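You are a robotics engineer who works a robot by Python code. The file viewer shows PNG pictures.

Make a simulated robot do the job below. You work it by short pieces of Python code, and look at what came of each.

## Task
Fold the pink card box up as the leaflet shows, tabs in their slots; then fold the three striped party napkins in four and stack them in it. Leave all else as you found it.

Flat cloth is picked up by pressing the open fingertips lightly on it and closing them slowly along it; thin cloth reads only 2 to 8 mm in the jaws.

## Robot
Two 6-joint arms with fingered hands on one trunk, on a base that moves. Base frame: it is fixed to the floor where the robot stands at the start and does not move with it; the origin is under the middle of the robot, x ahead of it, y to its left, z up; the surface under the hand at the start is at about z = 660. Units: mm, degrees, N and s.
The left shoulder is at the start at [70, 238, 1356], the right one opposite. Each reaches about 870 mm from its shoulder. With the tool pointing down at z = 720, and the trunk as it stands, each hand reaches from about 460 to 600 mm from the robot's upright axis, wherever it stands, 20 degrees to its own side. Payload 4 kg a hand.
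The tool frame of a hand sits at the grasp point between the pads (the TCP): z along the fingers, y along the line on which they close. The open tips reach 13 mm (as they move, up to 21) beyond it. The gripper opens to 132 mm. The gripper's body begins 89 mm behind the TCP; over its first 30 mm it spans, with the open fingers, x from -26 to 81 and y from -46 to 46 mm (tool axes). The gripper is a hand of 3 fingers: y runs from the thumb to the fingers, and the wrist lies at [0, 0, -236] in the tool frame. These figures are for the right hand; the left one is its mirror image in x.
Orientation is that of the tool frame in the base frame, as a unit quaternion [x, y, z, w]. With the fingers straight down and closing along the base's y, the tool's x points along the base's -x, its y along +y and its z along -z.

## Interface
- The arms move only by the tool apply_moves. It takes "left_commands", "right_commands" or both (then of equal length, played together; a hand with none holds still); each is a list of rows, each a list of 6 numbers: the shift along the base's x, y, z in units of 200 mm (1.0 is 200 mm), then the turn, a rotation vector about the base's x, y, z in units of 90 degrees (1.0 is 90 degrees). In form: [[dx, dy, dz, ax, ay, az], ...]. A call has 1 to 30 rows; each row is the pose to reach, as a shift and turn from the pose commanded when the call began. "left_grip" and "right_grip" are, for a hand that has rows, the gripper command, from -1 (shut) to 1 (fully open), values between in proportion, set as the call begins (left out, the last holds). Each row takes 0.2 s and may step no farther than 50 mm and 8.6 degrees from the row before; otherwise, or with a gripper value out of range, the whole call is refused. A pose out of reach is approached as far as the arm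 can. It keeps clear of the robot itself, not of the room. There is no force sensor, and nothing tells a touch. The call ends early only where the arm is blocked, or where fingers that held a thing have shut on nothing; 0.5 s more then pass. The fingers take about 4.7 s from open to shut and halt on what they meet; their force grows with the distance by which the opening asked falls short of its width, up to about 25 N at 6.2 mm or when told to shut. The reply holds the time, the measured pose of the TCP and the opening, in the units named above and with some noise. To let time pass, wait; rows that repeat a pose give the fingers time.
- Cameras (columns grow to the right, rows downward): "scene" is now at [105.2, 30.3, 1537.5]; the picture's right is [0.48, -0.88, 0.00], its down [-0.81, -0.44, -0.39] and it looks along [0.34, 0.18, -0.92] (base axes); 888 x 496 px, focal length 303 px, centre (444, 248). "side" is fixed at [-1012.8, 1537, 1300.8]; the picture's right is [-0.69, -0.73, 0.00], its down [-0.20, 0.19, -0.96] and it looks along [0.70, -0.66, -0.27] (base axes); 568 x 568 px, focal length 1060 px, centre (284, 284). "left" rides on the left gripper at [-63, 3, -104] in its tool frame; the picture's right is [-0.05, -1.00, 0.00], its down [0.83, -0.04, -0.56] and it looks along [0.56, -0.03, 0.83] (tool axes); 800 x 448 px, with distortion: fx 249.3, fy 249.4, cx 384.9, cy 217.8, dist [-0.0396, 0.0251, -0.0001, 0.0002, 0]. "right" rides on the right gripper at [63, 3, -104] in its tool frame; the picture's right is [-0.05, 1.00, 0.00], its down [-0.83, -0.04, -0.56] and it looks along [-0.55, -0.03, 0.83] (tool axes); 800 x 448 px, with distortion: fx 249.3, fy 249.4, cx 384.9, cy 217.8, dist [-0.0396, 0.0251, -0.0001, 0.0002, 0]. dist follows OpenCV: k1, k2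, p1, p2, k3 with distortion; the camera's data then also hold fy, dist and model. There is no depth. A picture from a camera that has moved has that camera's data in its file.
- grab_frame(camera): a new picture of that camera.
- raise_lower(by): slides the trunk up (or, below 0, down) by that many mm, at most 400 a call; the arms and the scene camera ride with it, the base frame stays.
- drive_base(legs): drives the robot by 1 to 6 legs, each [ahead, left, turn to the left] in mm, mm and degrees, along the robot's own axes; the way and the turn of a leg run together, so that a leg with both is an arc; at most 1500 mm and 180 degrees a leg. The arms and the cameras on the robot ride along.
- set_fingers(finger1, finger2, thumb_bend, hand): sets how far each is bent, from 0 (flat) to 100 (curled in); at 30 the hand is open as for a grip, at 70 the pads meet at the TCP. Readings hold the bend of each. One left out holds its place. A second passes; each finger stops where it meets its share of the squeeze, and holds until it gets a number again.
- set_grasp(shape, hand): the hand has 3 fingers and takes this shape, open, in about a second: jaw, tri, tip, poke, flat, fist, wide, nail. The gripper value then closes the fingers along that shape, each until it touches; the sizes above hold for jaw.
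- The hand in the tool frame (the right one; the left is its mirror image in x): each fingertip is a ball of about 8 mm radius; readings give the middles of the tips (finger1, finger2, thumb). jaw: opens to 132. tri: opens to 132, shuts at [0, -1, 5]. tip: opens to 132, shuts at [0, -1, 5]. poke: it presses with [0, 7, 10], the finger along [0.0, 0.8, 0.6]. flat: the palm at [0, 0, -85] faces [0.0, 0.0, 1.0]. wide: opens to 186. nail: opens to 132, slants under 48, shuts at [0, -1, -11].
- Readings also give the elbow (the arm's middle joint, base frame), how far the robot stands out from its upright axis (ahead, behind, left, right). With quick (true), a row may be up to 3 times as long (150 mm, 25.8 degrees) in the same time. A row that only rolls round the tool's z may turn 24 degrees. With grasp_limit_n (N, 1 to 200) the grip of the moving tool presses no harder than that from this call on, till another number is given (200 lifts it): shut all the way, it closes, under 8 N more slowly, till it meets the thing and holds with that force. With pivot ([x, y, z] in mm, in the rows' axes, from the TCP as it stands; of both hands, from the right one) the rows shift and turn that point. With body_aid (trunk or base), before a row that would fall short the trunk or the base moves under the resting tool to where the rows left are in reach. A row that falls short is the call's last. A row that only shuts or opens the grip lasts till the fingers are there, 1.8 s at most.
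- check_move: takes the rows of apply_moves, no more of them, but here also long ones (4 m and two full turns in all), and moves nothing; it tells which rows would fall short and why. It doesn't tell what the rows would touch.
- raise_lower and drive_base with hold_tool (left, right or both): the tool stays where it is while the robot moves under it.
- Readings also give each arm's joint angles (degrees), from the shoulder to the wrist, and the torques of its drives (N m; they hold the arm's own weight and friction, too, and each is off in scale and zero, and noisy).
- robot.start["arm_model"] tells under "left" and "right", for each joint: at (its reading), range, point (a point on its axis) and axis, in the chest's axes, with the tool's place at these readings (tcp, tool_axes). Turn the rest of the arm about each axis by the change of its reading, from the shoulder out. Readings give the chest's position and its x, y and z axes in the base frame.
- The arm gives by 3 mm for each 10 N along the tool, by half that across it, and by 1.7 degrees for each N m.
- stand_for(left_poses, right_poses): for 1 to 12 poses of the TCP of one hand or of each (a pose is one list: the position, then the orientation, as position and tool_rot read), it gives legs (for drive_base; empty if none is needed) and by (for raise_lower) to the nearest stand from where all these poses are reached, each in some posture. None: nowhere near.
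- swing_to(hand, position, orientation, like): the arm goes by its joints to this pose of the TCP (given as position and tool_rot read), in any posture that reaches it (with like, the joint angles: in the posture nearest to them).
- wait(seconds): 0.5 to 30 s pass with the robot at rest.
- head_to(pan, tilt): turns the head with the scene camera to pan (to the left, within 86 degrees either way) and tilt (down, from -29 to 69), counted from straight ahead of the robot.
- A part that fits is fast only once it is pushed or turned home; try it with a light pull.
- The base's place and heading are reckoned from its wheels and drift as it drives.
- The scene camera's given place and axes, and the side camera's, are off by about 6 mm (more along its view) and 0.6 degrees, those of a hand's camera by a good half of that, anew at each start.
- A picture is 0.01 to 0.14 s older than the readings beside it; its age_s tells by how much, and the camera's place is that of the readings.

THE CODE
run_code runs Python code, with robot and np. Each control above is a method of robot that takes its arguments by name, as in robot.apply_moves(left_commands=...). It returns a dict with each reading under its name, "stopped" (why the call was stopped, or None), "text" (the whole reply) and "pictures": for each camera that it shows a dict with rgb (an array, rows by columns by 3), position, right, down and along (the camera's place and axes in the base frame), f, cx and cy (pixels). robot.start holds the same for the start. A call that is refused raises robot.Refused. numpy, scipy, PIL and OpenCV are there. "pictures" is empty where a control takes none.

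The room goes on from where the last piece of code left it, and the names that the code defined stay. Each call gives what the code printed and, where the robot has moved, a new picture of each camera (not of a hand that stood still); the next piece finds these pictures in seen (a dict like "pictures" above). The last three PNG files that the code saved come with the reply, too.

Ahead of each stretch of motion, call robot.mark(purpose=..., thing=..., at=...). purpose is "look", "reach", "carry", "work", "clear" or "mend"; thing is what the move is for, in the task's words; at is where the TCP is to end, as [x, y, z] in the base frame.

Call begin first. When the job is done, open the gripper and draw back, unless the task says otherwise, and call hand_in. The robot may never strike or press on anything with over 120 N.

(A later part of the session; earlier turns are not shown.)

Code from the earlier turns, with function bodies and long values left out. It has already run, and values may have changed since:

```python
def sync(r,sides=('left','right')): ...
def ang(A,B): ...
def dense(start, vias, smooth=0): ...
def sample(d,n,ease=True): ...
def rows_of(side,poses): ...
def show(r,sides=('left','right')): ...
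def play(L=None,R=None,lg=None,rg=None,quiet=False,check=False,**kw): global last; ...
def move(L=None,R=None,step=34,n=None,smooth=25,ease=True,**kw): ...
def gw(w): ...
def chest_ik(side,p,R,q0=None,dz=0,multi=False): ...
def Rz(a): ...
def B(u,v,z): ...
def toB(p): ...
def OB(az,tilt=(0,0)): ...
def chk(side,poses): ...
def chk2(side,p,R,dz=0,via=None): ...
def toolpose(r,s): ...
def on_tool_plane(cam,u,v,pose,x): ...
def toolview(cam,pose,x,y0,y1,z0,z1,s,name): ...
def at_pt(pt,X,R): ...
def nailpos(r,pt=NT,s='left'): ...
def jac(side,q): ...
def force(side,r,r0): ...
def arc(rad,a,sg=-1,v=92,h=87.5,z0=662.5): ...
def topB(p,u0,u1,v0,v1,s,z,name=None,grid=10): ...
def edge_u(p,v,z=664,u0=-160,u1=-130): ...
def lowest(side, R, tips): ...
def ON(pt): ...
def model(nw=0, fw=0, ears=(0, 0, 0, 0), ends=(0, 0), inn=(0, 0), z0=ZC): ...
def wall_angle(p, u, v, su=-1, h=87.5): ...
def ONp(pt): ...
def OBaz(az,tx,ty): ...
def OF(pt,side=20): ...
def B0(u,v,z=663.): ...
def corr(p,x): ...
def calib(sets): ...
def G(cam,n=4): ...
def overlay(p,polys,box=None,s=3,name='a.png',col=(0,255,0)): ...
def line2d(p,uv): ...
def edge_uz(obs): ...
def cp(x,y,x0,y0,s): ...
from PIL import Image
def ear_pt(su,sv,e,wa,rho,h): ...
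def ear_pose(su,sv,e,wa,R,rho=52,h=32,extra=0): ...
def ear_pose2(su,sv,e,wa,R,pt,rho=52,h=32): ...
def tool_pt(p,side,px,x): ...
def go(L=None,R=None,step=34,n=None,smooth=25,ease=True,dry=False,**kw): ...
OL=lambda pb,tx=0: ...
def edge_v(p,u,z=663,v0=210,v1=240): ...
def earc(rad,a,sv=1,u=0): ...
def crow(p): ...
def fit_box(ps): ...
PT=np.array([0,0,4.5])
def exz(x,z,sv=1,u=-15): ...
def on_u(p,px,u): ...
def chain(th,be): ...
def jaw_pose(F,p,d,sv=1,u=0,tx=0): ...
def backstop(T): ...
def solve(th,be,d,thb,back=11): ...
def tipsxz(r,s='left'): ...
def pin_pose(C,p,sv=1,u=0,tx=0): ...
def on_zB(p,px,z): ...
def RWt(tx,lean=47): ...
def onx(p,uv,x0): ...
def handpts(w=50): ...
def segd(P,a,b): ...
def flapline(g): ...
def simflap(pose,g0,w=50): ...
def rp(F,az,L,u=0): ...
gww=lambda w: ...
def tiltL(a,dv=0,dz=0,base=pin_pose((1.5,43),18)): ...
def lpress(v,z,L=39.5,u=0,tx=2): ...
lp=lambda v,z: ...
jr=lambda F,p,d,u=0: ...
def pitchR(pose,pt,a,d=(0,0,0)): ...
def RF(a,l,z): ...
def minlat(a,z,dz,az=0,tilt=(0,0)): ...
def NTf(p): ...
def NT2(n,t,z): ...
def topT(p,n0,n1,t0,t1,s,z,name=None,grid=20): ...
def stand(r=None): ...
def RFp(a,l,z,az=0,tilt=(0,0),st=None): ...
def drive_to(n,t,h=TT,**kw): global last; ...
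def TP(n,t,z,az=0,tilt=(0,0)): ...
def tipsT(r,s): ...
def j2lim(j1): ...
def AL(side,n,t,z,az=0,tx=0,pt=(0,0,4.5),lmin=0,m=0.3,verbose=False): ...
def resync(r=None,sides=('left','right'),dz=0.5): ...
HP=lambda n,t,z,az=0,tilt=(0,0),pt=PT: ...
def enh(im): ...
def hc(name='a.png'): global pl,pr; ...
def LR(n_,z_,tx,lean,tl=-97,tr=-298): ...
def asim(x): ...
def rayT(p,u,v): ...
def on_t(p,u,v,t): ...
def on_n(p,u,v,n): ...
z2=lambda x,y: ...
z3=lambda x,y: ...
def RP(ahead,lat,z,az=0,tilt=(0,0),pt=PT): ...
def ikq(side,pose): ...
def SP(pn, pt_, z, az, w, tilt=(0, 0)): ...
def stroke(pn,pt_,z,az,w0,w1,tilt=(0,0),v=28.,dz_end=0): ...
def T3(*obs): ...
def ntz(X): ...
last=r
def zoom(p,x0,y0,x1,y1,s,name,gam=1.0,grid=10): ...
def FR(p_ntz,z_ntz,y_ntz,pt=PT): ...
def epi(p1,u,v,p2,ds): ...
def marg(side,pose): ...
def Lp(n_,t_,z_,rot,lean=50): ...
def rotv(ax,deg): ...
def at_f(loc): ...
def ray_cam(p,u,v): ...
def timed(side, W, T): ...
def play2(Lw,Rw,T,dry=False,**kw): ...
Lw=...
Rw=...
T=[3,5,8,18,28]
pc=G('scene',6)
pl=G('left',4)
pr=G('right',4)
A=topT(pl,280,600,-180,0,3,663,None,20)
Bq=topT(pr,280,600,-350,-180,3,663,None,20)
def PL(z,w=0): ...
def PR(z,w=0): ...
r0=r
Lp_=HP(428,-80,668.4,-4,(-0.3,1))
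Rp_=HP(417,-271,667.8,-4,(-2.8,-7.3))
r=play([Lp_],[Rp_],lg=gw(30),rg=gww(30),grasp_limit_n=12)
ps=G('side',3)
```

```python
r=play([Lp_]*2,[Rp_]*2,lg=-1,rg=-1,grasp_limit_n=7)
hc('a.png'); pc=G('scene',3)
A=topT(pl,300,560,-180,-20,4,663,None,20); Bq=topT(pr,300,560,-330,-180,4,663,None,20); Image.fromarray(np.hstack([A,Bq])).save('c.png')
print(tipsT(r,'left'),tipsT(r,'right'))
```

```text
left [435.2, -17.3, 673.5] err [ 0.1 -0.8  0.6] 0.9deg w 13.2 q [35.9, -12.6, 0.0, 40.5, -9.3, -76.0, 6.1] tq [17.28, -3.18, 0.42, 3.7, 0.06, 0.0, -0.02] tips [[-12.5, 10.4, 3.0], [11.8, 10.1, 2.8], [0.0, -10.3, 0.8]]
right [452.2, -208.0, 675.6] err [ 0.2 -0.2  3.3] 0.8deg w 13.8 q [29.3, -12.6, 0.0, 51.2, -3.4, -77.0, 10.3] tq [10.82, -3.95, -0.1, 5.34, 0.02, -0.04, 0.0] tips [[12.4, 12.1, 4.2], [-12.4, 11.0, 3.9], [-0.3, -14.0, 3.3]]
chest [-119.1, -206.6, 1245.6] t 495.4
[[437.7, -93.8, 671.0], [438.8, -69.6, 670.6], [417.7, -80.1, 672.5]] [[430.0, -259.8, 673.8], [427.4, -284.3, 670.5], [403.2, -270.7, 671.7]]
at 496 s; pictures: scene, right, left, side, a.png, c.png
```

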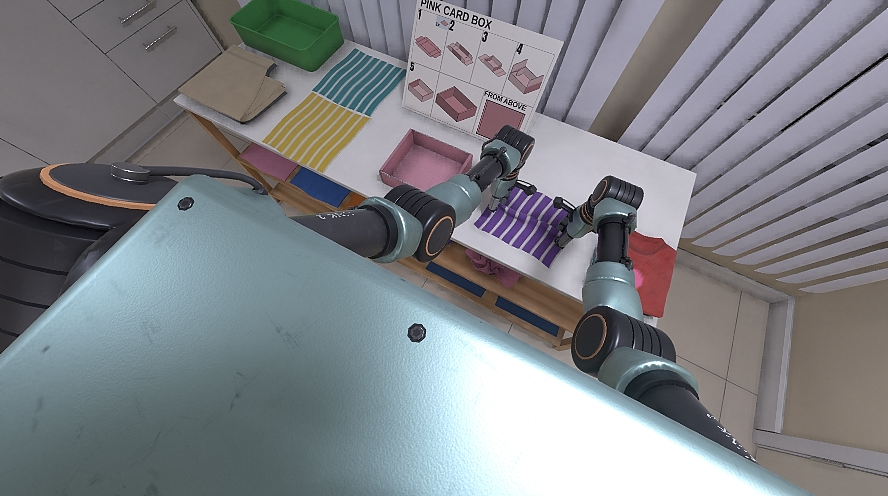

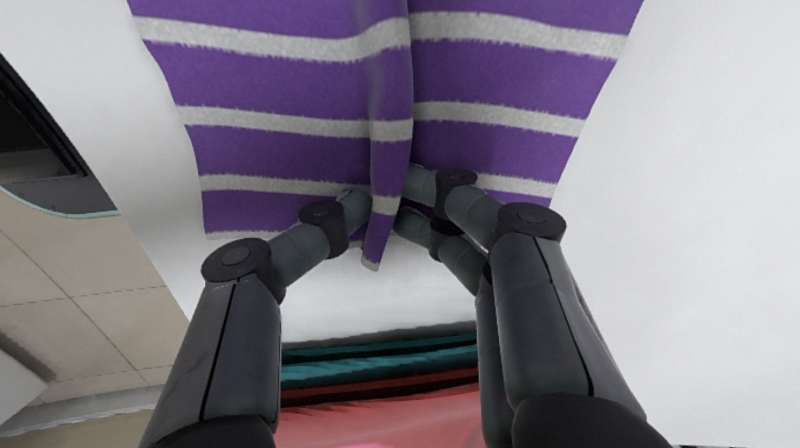

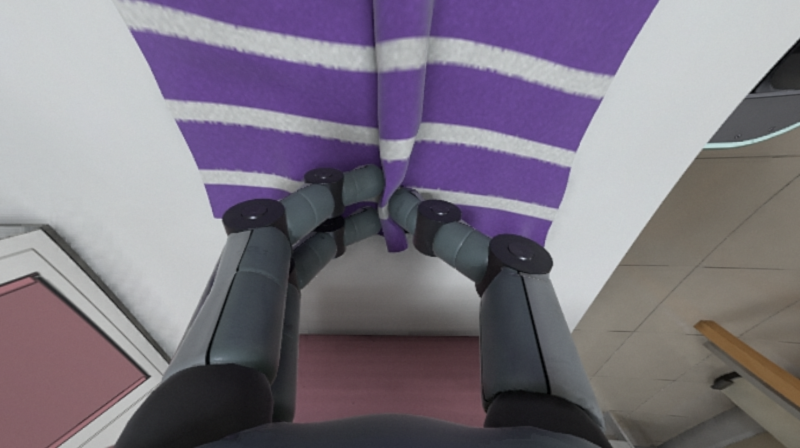

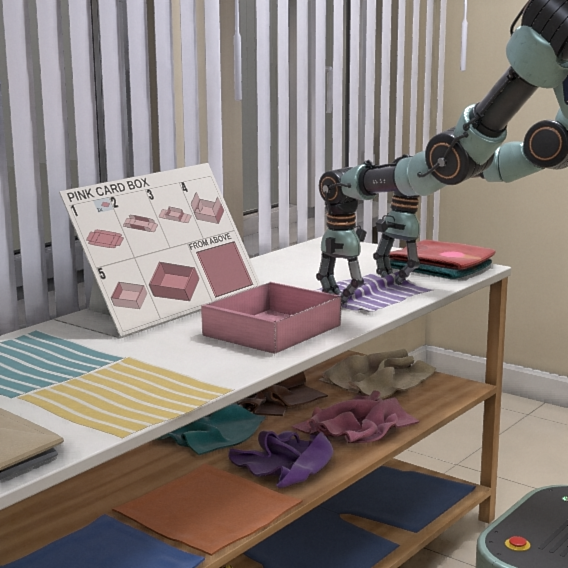

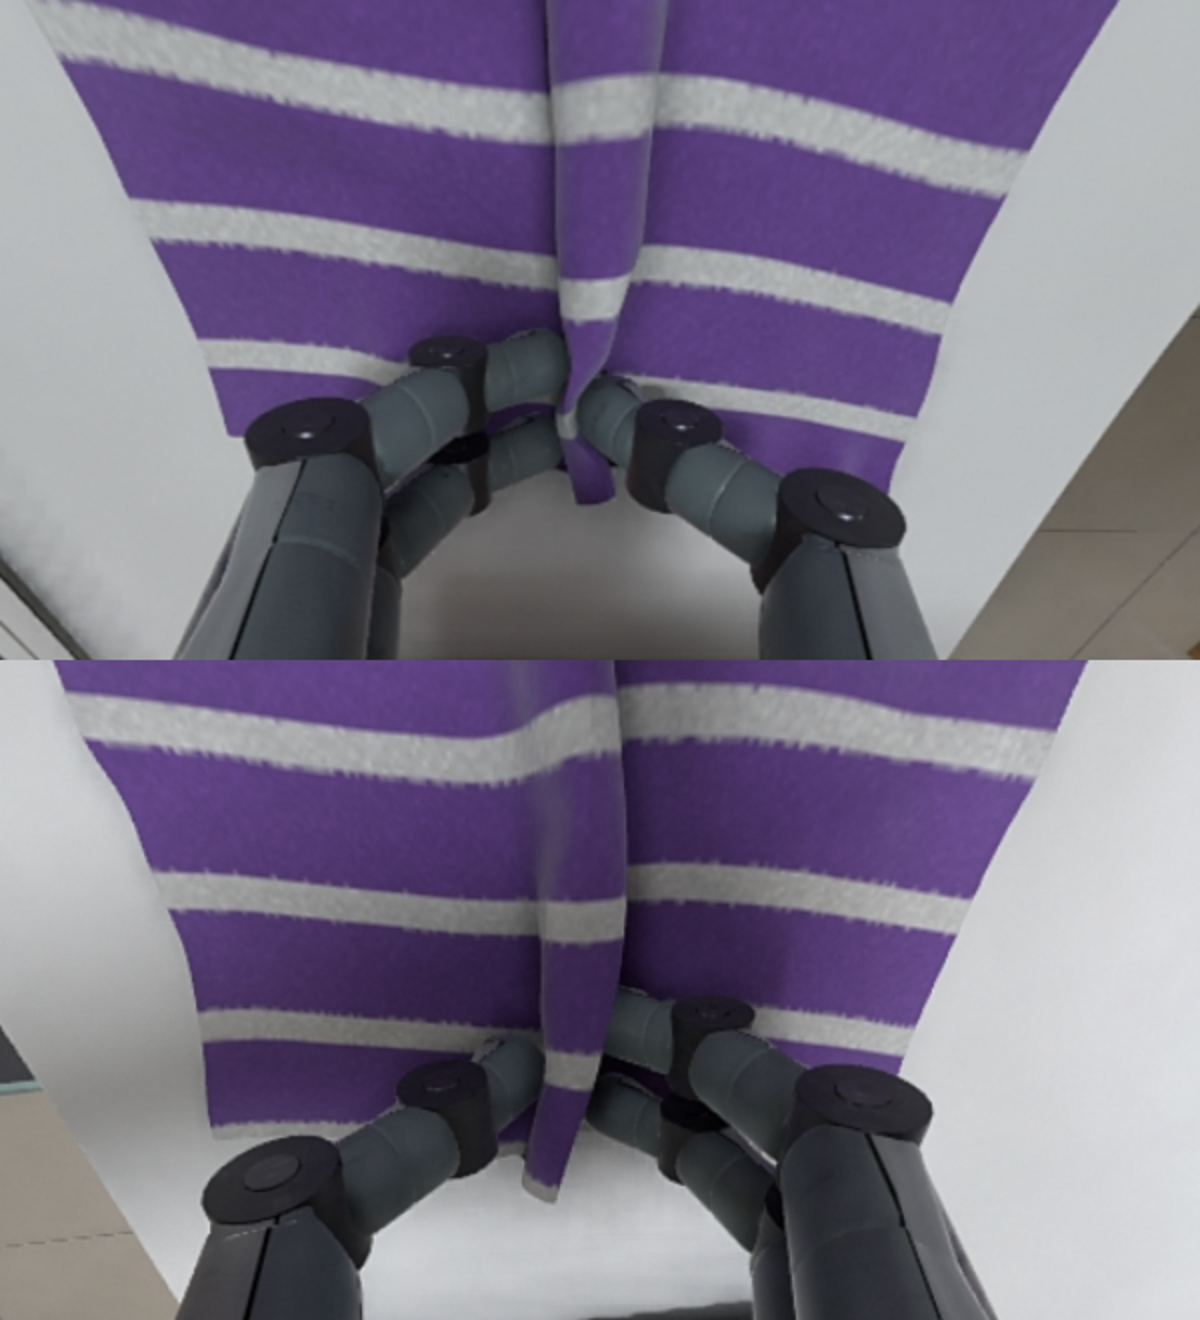

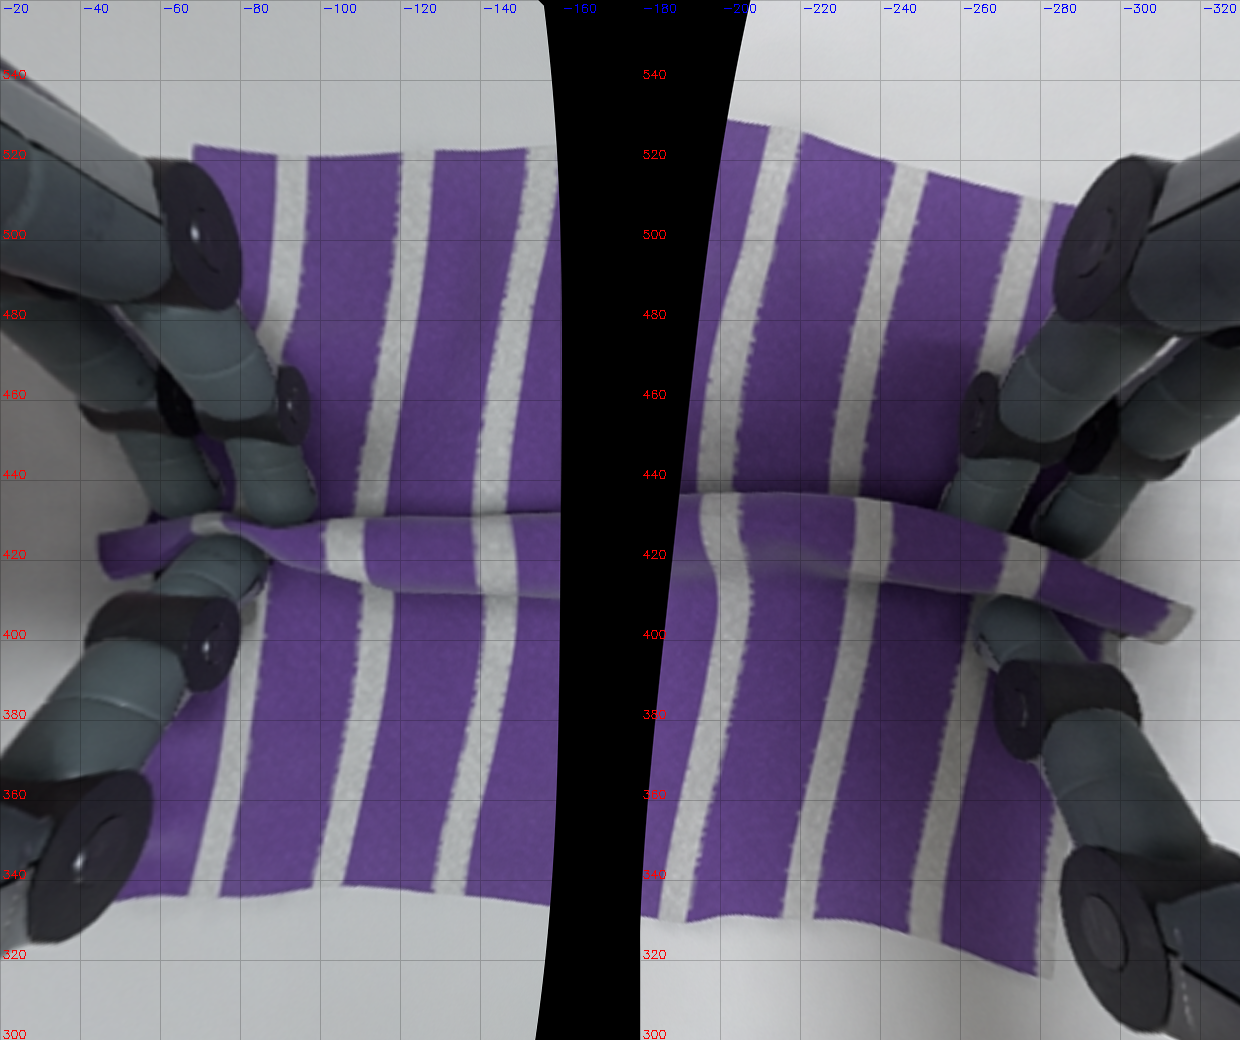

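```python
r=play([Lp_]*2,[Rp_]*2,lg=-1,rg=-1,grasp_limit_n=10)
print(r['left_width'],r['right_width'])
ok=all(np.array(r[s+'_fingertips'])[:2,1].mean()-r[s+'_fingertips'][2][1]<18 for s in ('left','right'))
if ok:
    Lw=[HP(430,-81,700,-4,(-1,5)),HP(470,-88,780,-2,(-4,5)),HP(500,-91,790,0,(-9,4))]
    Rw=[HP(420,-272,699,-4,(-2,-10)),HP(465,-280,778,-2,(-4,-7)),HP(500,-283,788,0,(-9,-4))]
    robot.mark(purpose='work',thing='purple striped napkin: first fold',at=list(map(float,Lw[-1][0])))
    r=play2(Lw,Rw,[4,10,13])
    ps=G('side',4); zoom(ps,280,190,420,320,8,'b.png',0.8,10); hc('a.png')
```

```text
left [435.4, -17.2, 673.7] err [ 0.3 -0.7  0.8] 0.9deg w 6.2 q [35.9, -12.6, 0.0, 40.5, -9.3, -76.0, 6.1] tq [17.42, -3.56, 0.46, 3.52, 0.07, -0.04, -0.03] tips [[-12.0, 7.2, 4.4], [12.7, 8.0, 4.5], [-0.5, -7.7, 2.0]]
right [452.2, -208.0, 675.6] err [ 0.2 -0.2  3.3] 0.8deg w 4.9 q [29.3, -12.6, 0.0, 51.2, -3.4, -77.0, 10.3] tq [11.16, -3.42, -0.01, 5.33, 0.02, -0.09, 0.0] tips [[12.1, 8.5, 4.7], [-12.1, 5.9, 4.1], [-0.1, -9.5, 3.1]]
chest [-119.1, -206.6, 1245.7] t 496.6
6.2 4.9
left [507.1, -17.5, 794.6] err [-0.1 -0.7  0.2] 0.9deg w 4.6 q [40.5, -13.8, 0.0, 54.2, -7.8, -85.2, 8.6] tq [18.55, -2.65, 0.49, 4.13, 0.09, 0.14, -0.08] tips [[-12.0, 7.2, 4.4], [12.7, 8.0, 4.5], [0.2, -7.1, 1.5]]
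right [535.5, -207.6, 794.7] err [ 0.2 -0.3  2.3] 0.9deg w 0.0 q [40.6, -13.1, 0.0, 54.2, -6.4, -85.6, 7.8] tq [14.35, -2.77, -0.05, 6.41, -0.04, 0.1, -0.04] tips [[12.1, 5.9, 5.1], [-12.5, 5.5, 5.1], [-0.6, -6.6, 2.8]]
chest [-118.2, -206.6, 1245.6] t 500.8
at 501 s; pictures: scene, right, left, side, b.png, a.png
```

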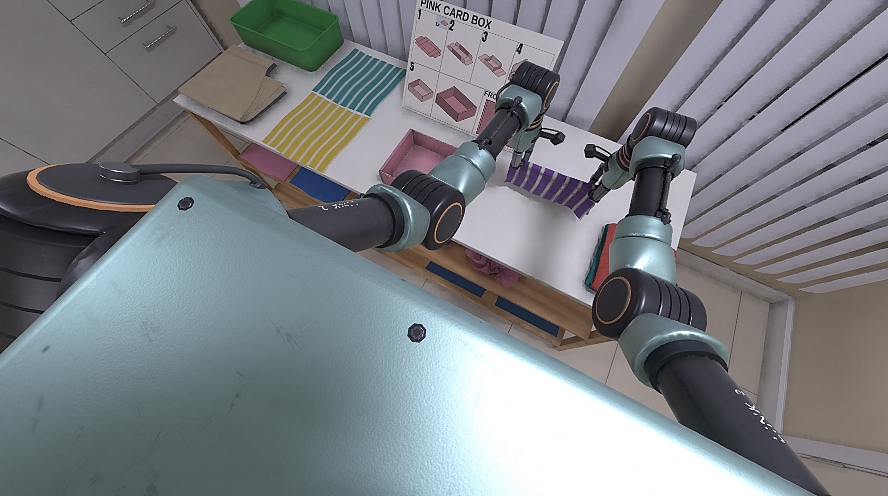

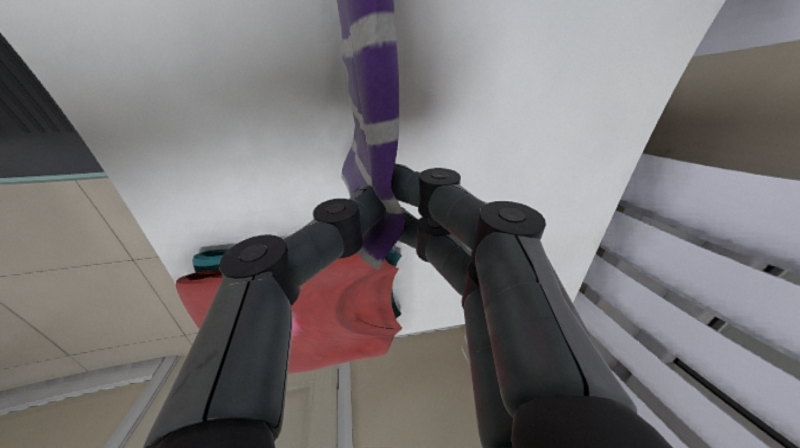

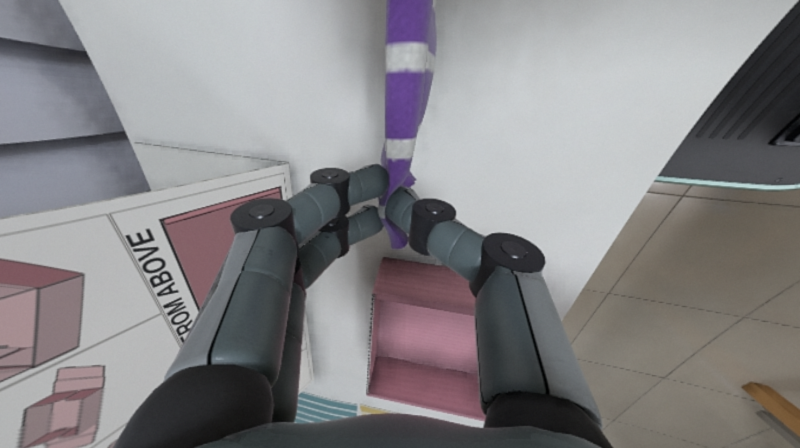

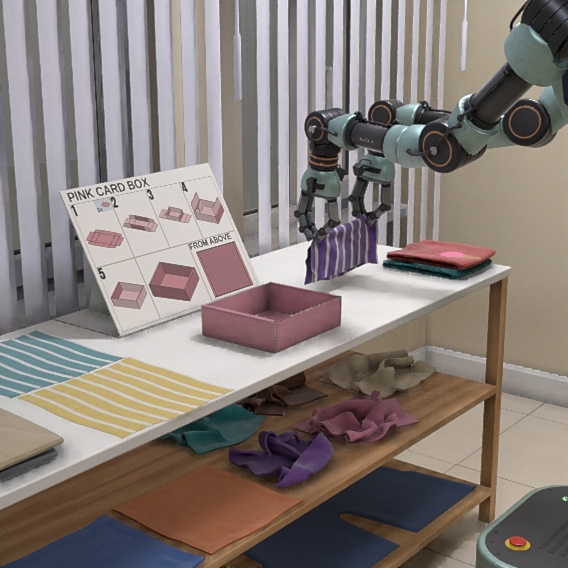

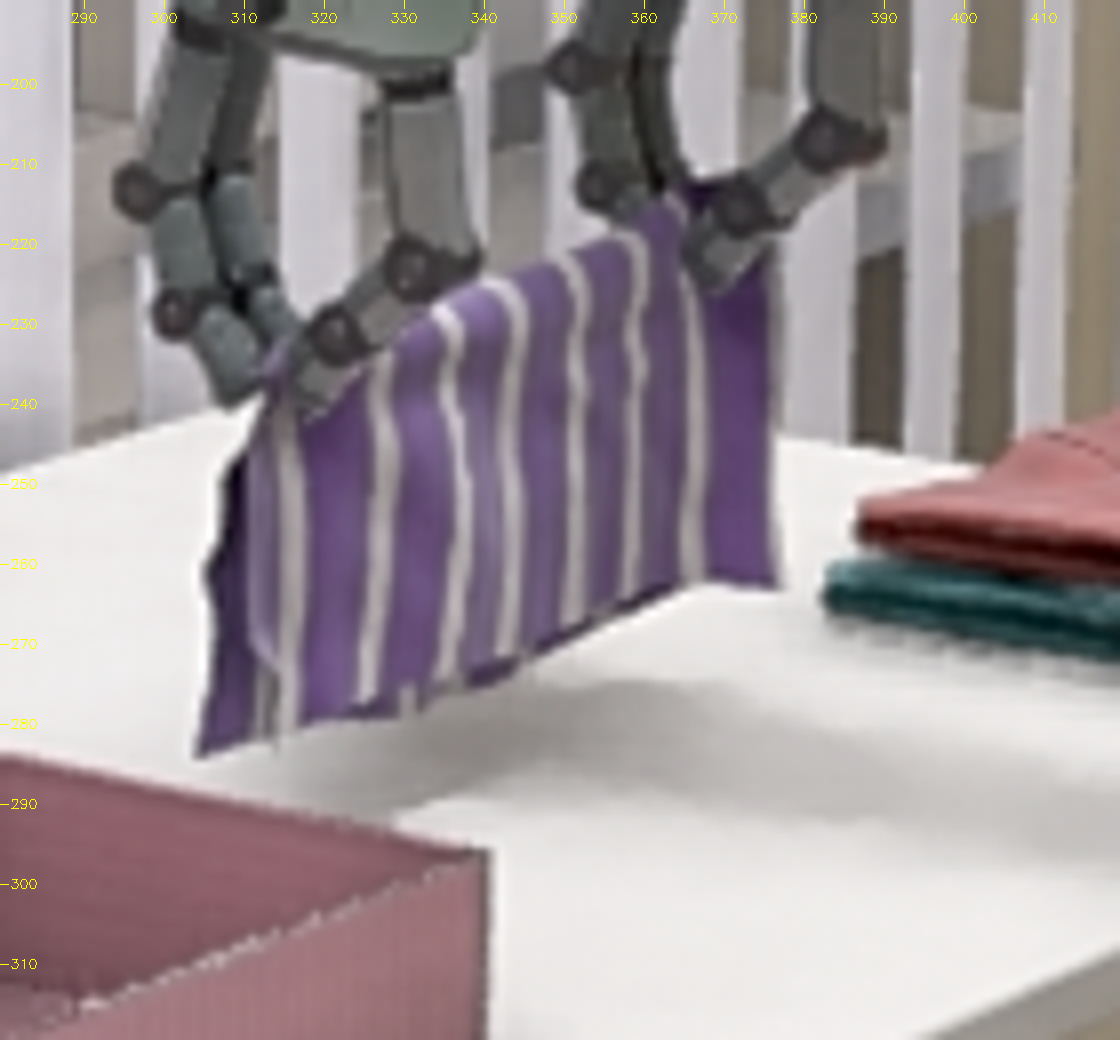

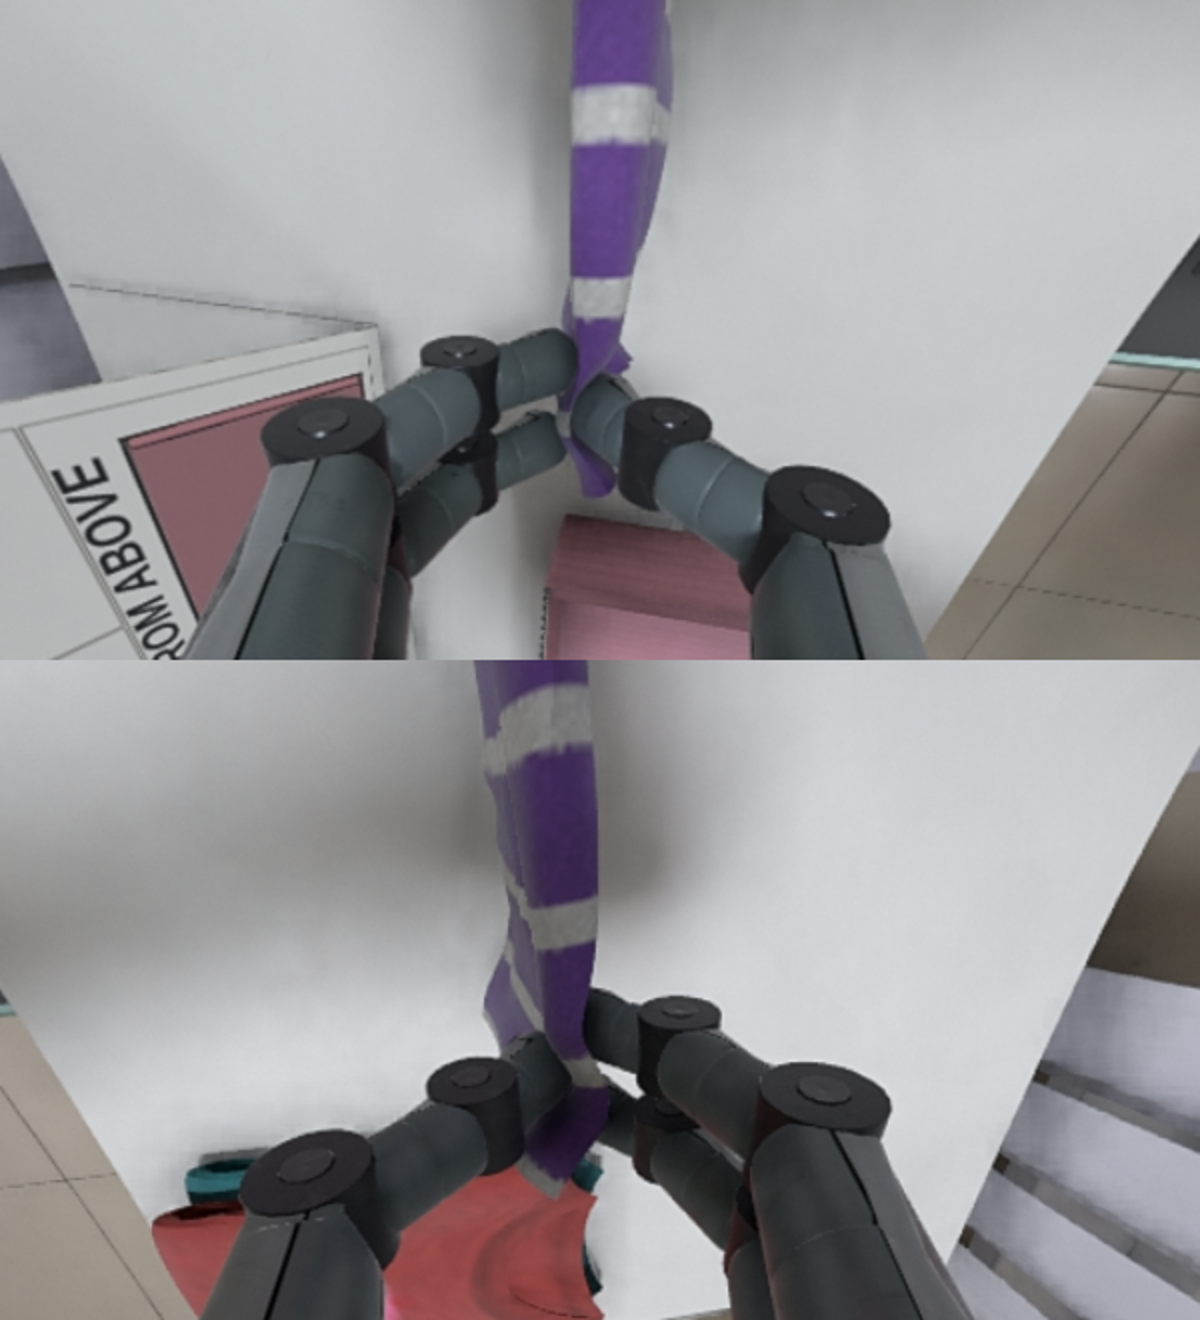

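```python
ps=G('scene',4); pd=G('side',4)
Image.fromarray(ps['rgb']).resize((1776,992),Image.BICUBIC).save('a.png')
zoom(pd,260,170,470,340,6,'b.png')
hc('c.png')
print(PT)
```

```text
[0.  0.  4.5]
at 501 s; pictures: a.png, b.png, c.png
```

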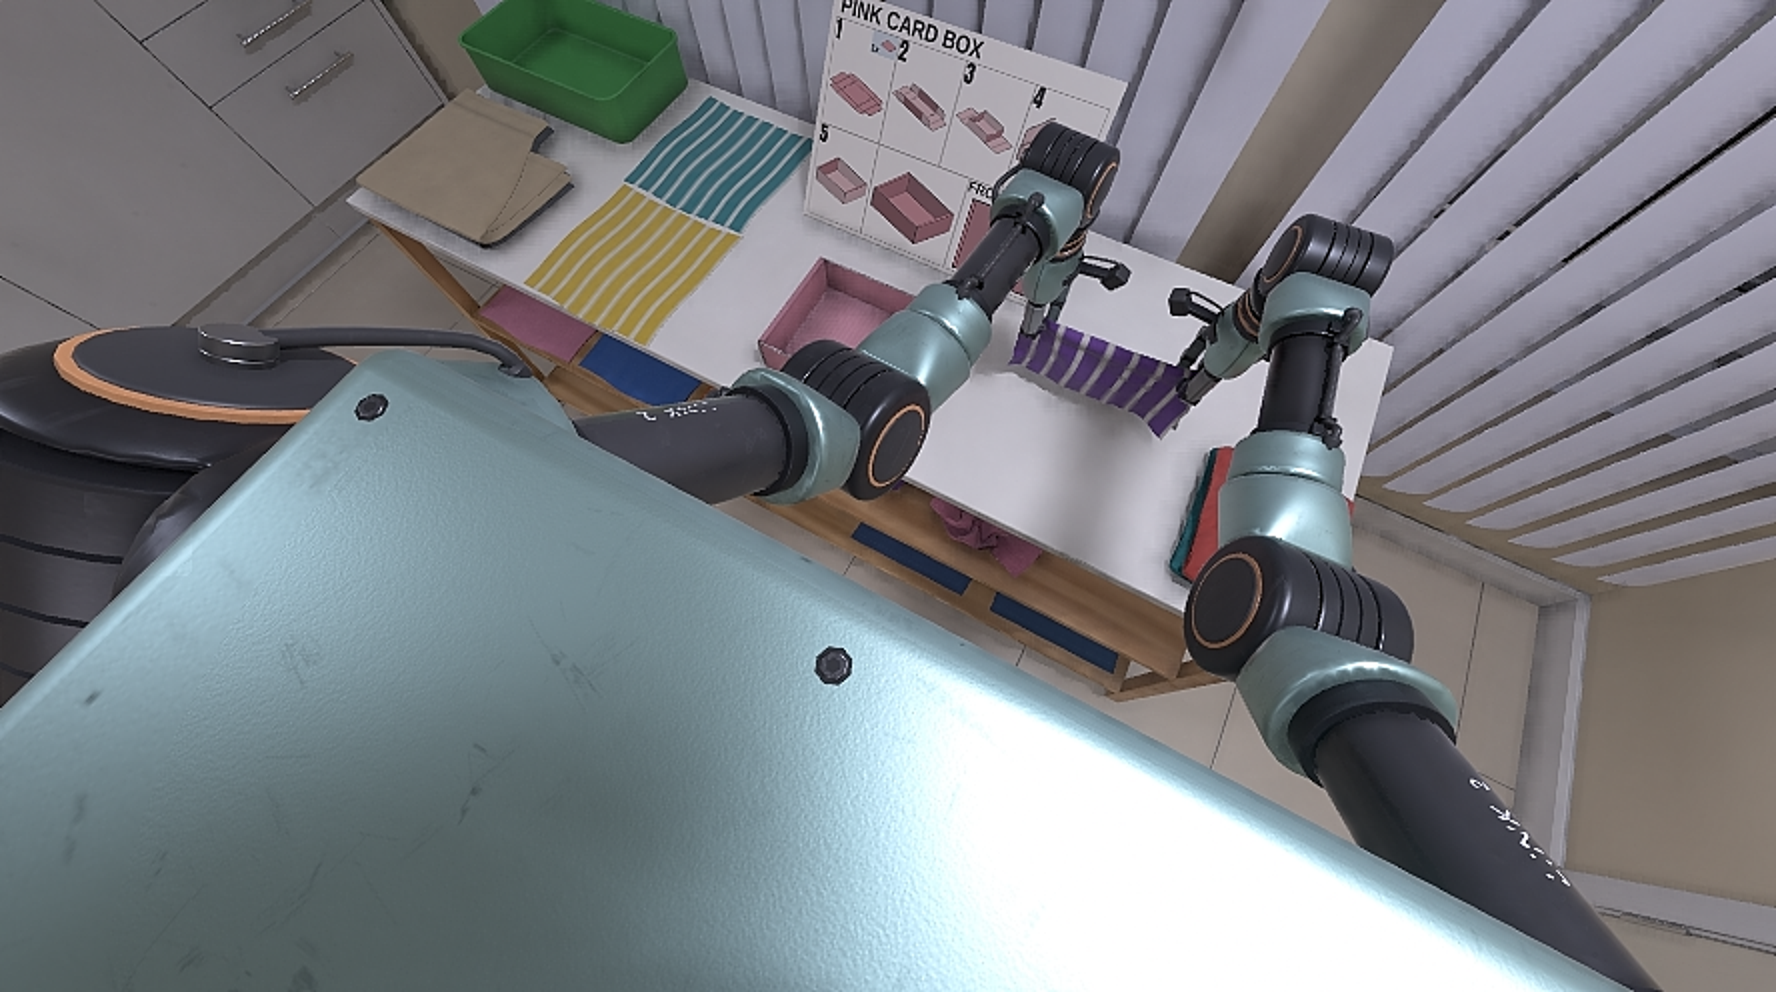

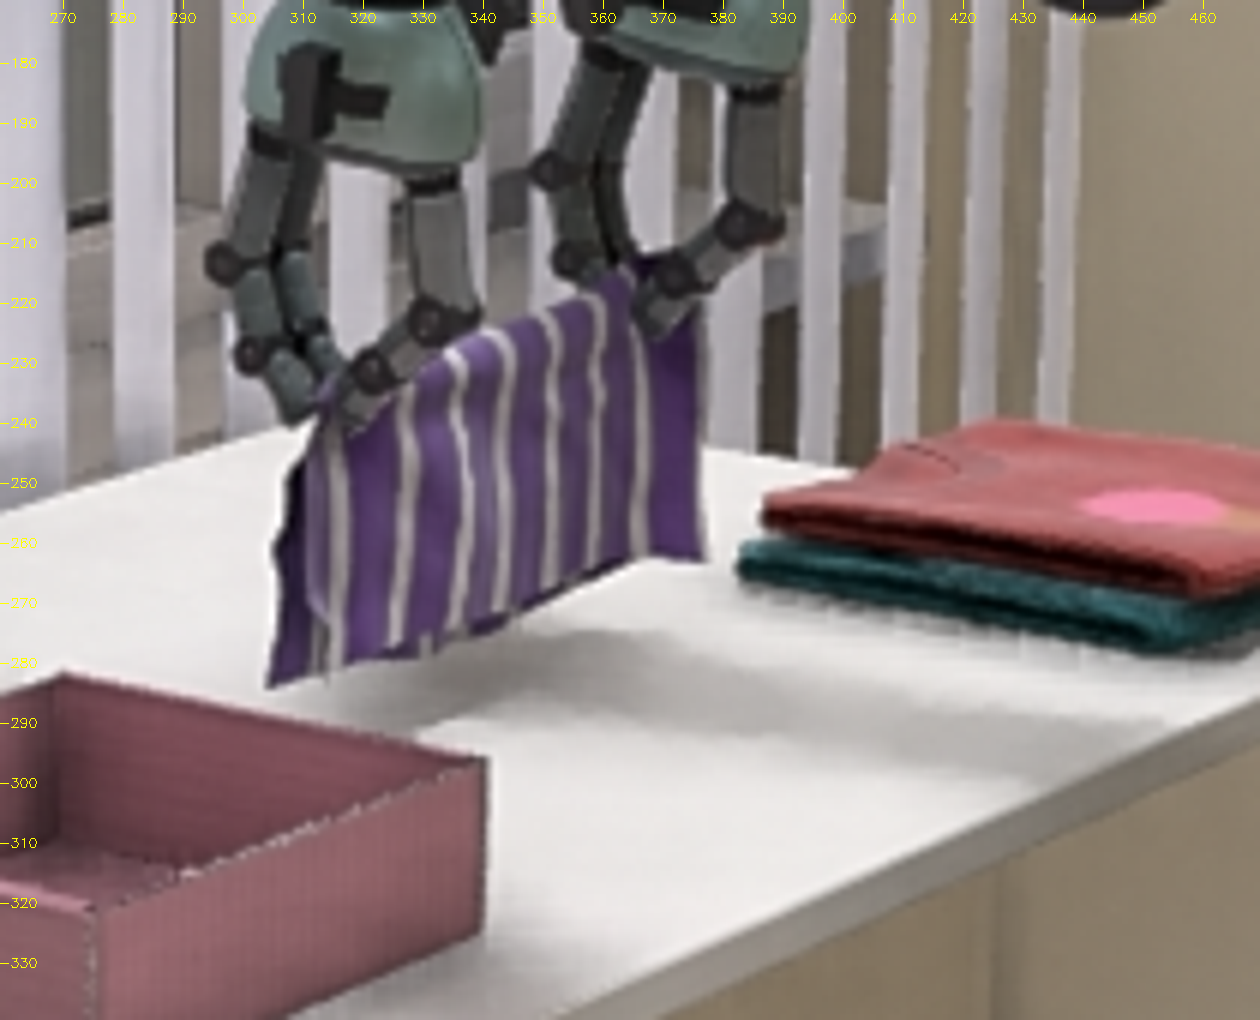

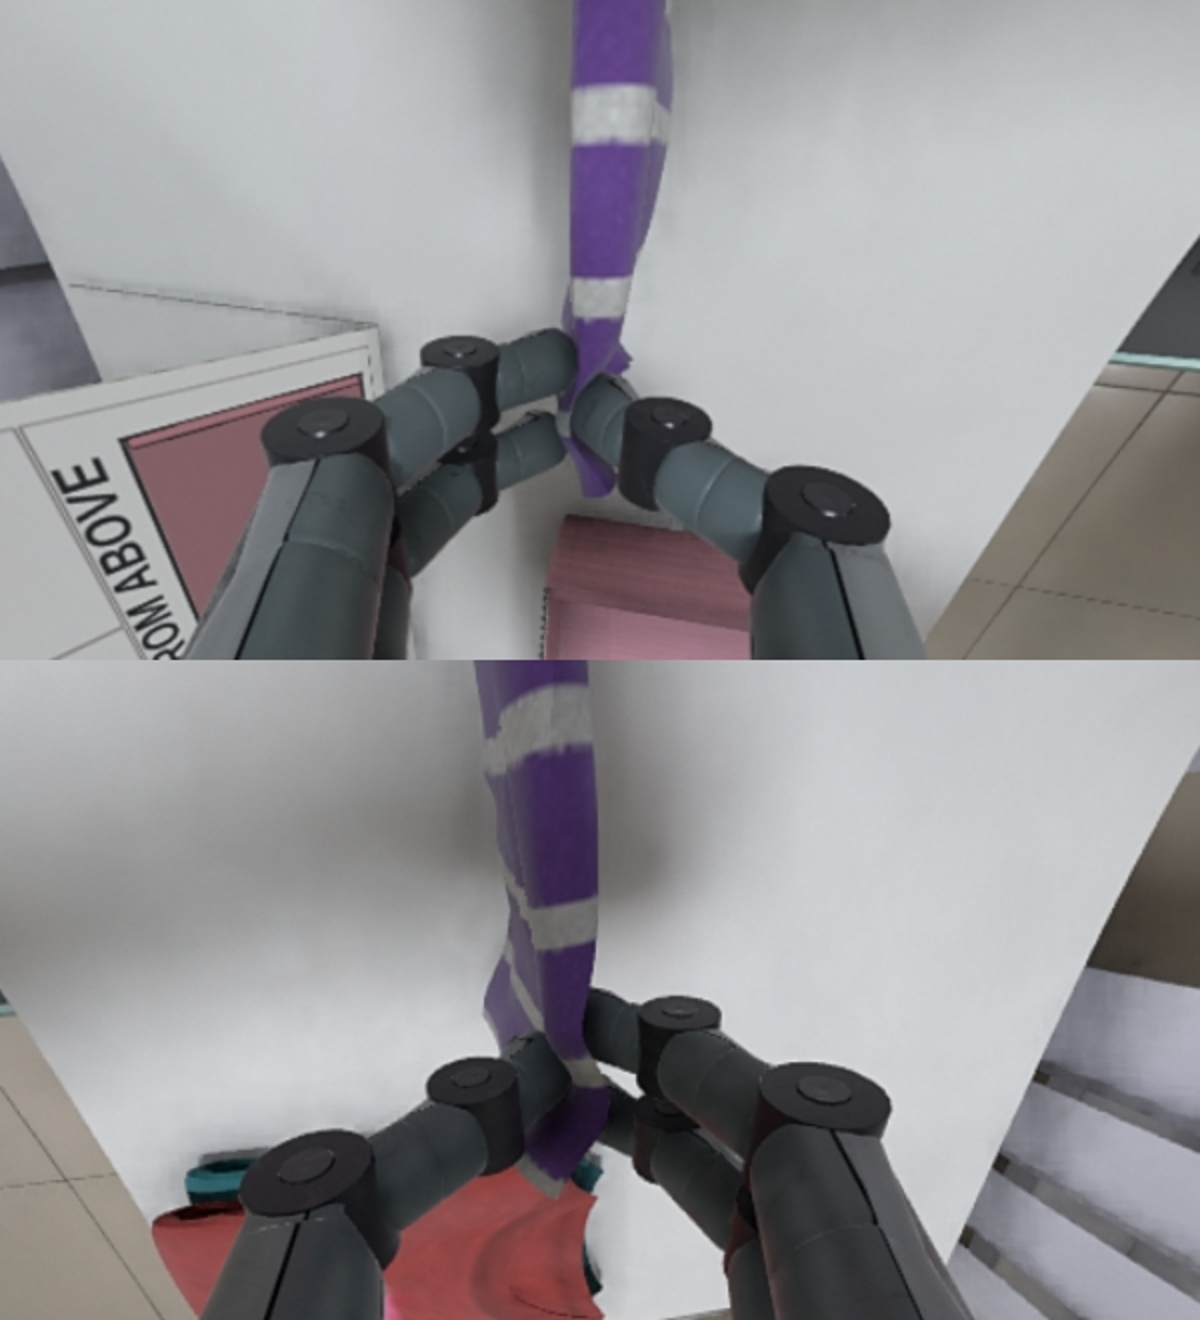

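```python
for (n,z,tx) in [(345,780,0),(345,780,8),(345,780,15),(365,745,8),(365,745,15),(400,710,5),(400,710,12),(430,680,5),(430,680,10),(445,678,0),(445,678,5),(445,678,10)]:
    print('tx',tx,end=' '); AL('left',n,-91,z,0,tx,verbose=True)
```

```text
tx 0 left (345, -91, 780) lean 22.0 [  15.   -8.    0.   90.   14. -104.    6.] e 0.0
tx 8 left (345, -91, 780) lean 19.0 [  22.   -9.    0.   82.   12. -110.    7.] e 0.0
tx 15 left (345, -91, 780) lean 15.0 [  27.  -10.    0.   72.    8. -113.    8.] e 0.0
tx 8 left (365, -91, 745) lean 15.0 [  25.  -10.    0.   70.    7. -103.    6.] e 0.0
tx 15 left (365, -91, 745) lean 8.0 [  33.  -12.    0.   58.   -0. -105.    8.] e 0.0
tx 5 left (400, -91, 710) lean 8.0 [ 32. -12.   0.  55.  -1. -91.   7.] e 0.0
tx 12 left (400, -91, 710) lean 0.0 [ 43. -14.   0.  34.  -8. -90.  11.] e 0.0
tx 5 left (430, -91, 680) lean 0.0 [ 52. -13.   0.  12.  -7. -70.  13.] e 0.0
tx 10 left (430, -91, 680) lean 59.0 [ 45.   5.   0.  11.  60. -79. -27.] e 53.5
tx 0 left (445, -91, 678) lean 0.0 [ 46. -13.   0.  24. -10. -71.  13.] e 0.0
tx 5 left (445, -91, 678) lean 59.0 [ 45.   5.   0.  11.  62. -75. -30.] e 52.3
tx 10 left (445, -91, 678) lean 59.0 [ 46.   5.   0.  11.  60. -78. -26.] e 63.7
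at 501 s; pictures: none, as the robot has not moved
```

```python
way=[(420,790,2),(325,785,20),(337,761,19),(370,722,14),(404,692,9),(427,679,5)]
Lw=[AL('left',n,-91,z,0,tx,lmin=3,verbose=True) for n,z,tx in way]
Rw=[AL('right',n,-283,z-2,0,tx,lmin=3,verbose=True) for n,z,tx in way]
try: play2(Lw,Rw,[4,9,11,14,17,20],dry=True)
except Exception as e: print(e)
```

```text
left (420, -91, 790) lean 10.0 [  33.  -12.    0.   67.   -0. -102.    7.] e 0.0
left (325, -91, 785) lean 28.0 [  26.   -4.    0.   71.   28. -115.   10.] e 0.6
left (337, -91, 761) lean 12.0 [  29.  -11.    0.   65.    5. -113.    8.] e 0.0
left (370, -91, 722) lean 6.0 [  34.  -13.    0.   52.   -3. -100.    8.] e 0.0
left (404, -91, 692) lean 3.0 [ 41. -13.   0.  36.  -5. -86.  10.] e 0.0
left (427, -91, 679) lean 3.0 [ 46. -12.   0.  24.  -5. -75.  10.] e 0.0
right (420, -283, 788) lean 10.0 [  33.  -12.    0.   67.   -0. -101.    7.] e 0.0
right (325, -283, 783) lean 27.0 [  26.   -4.    0.   72.   26. -115.   10.] e 0.7
right (337, -283, 759) lean 12.0 [  29.  -11.    0.   65.    5. -112.    8.] e 0.0
right (370, -283, 720) lean 6.0 [ 34. -13.   0.  52.  -3. -99.   8.] e 0.0
right (404, -283, 690) lean 3.0 [ 41. -13.   0.  36.  -5. -85.  10.] e 0.0
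right (427, -283, 677) lean 3.0 [ 46. -12.   0.  24.  -5. -75.  11.] e 0.0
in reach
at 501 s; pictures: scene, side
```

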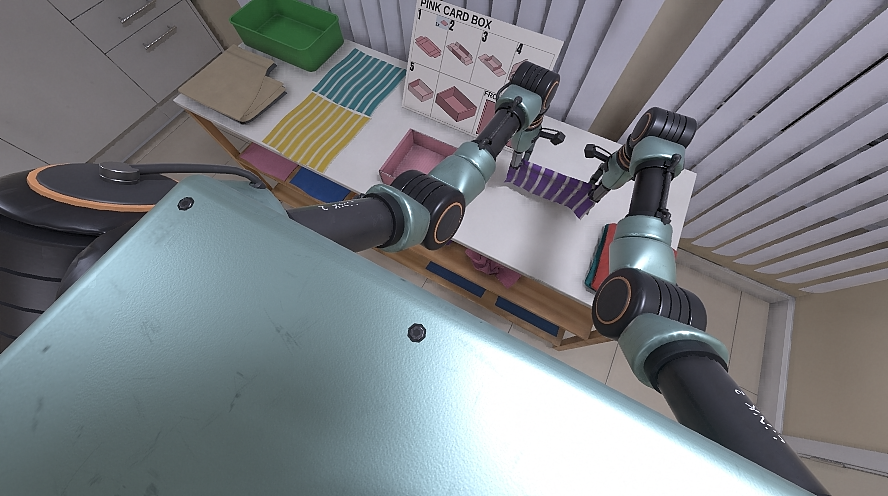

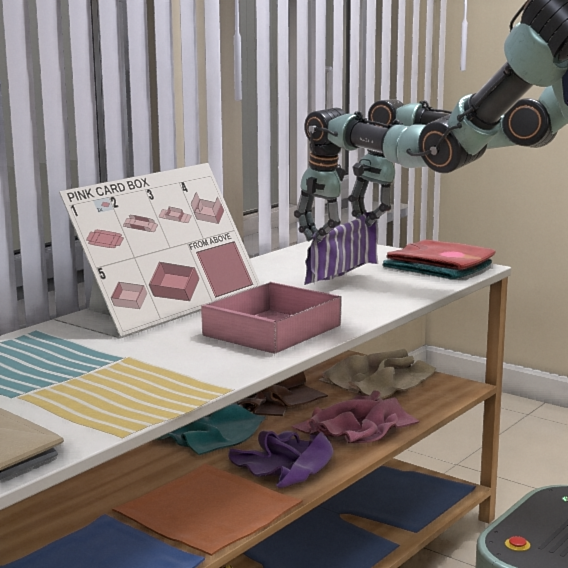

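```python
way=[(420,786,2),(331,775,16),(341,757,17),(371,721,14),(404,692,9),(428,679,5)]
Lw=[AL('left',n,-91,z,0,tx,lmin=3,m=0.6,verbose=True) for n,z,tx in way]
Rw=[AL('right',n,-283,z-2,0,tx,lmin=3,m=0.6) for n,z,tx in way]
T=[4,9,11,14,17,20]
play2(Lw,Rw,T,dry=True)
robot.mark(purpose='work',thing='purple striped napkin: lay the first fold',at=Rw[-1][0].round().tolist())
r=play2(Lw,Rw,T)
ps=G('scene',4); pd=G('side',4)
zoom(pd,300,210,490,340,6,'b.png'); hc('c.png')
Image.fromarray(topT(ps,260,560,-350,-20,3,664,None,20)).save('a.png')
```

```text
left (420, -91, 786) lean 11.0 [  33.  -12.    0.   67.    1. -101.    7.] e 0.0
left (331, -91, 775) lean 17.0 [  25.  -10.    0.   74.   10. -114.    8.] e 0.0
left (341, -91, 757) lean 14.0 [  28.  -10.    0.   67.    7. -111.    8.] e 0.0
left (371, -91, 721) lean 6.0 [ 34. -13.   0.  52.  -2. -99.   8.] e 0.0
left (404, -91, 692) lean 3.0 [ 41. -13.   0.  36.  -5. -86.  10.] e 0.0
left (428, -91, 679) lean 3.0 [ 47. -12.   0.  23.  -5. -75.  10.] e 0.0
in reach
left [437.5, -27.6, 682.5] err [ 0.4 -0.4 -1. ] 0.5deg w 3.0 q [44.9, -12.1, 0.0, 26.4, -4.8, -75.9, 10.4] tq [18.73, -2.55, 0.46, 3.62, -0.01, -0.13, -0.02] tips [[-12.0, 7.2, 4.4], [12.0, 7.3, 4.9], [0.0, -8.0, 2.1]]
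right [464.2, -218.6, 683.9] err [-1.  -1.   2.4] 1.1deg w 0.0 q [42.6, -11.7, 0.0, 30.8, -4.1, -77.9, 9.2] tq [14.29, -3.0, -0.14, 5.55, -0.11, -0.03, -0.06] tips [[12.4, 5.0, 5.9], [-11.3, 4.3, 4.0], [0.0, -7.5, 3.9]]
chest [-118.4, -206.6, 1245.6] t 506.4
at 506 s; pictures: scene, right, left, side, b.png, c.png, a.png
```

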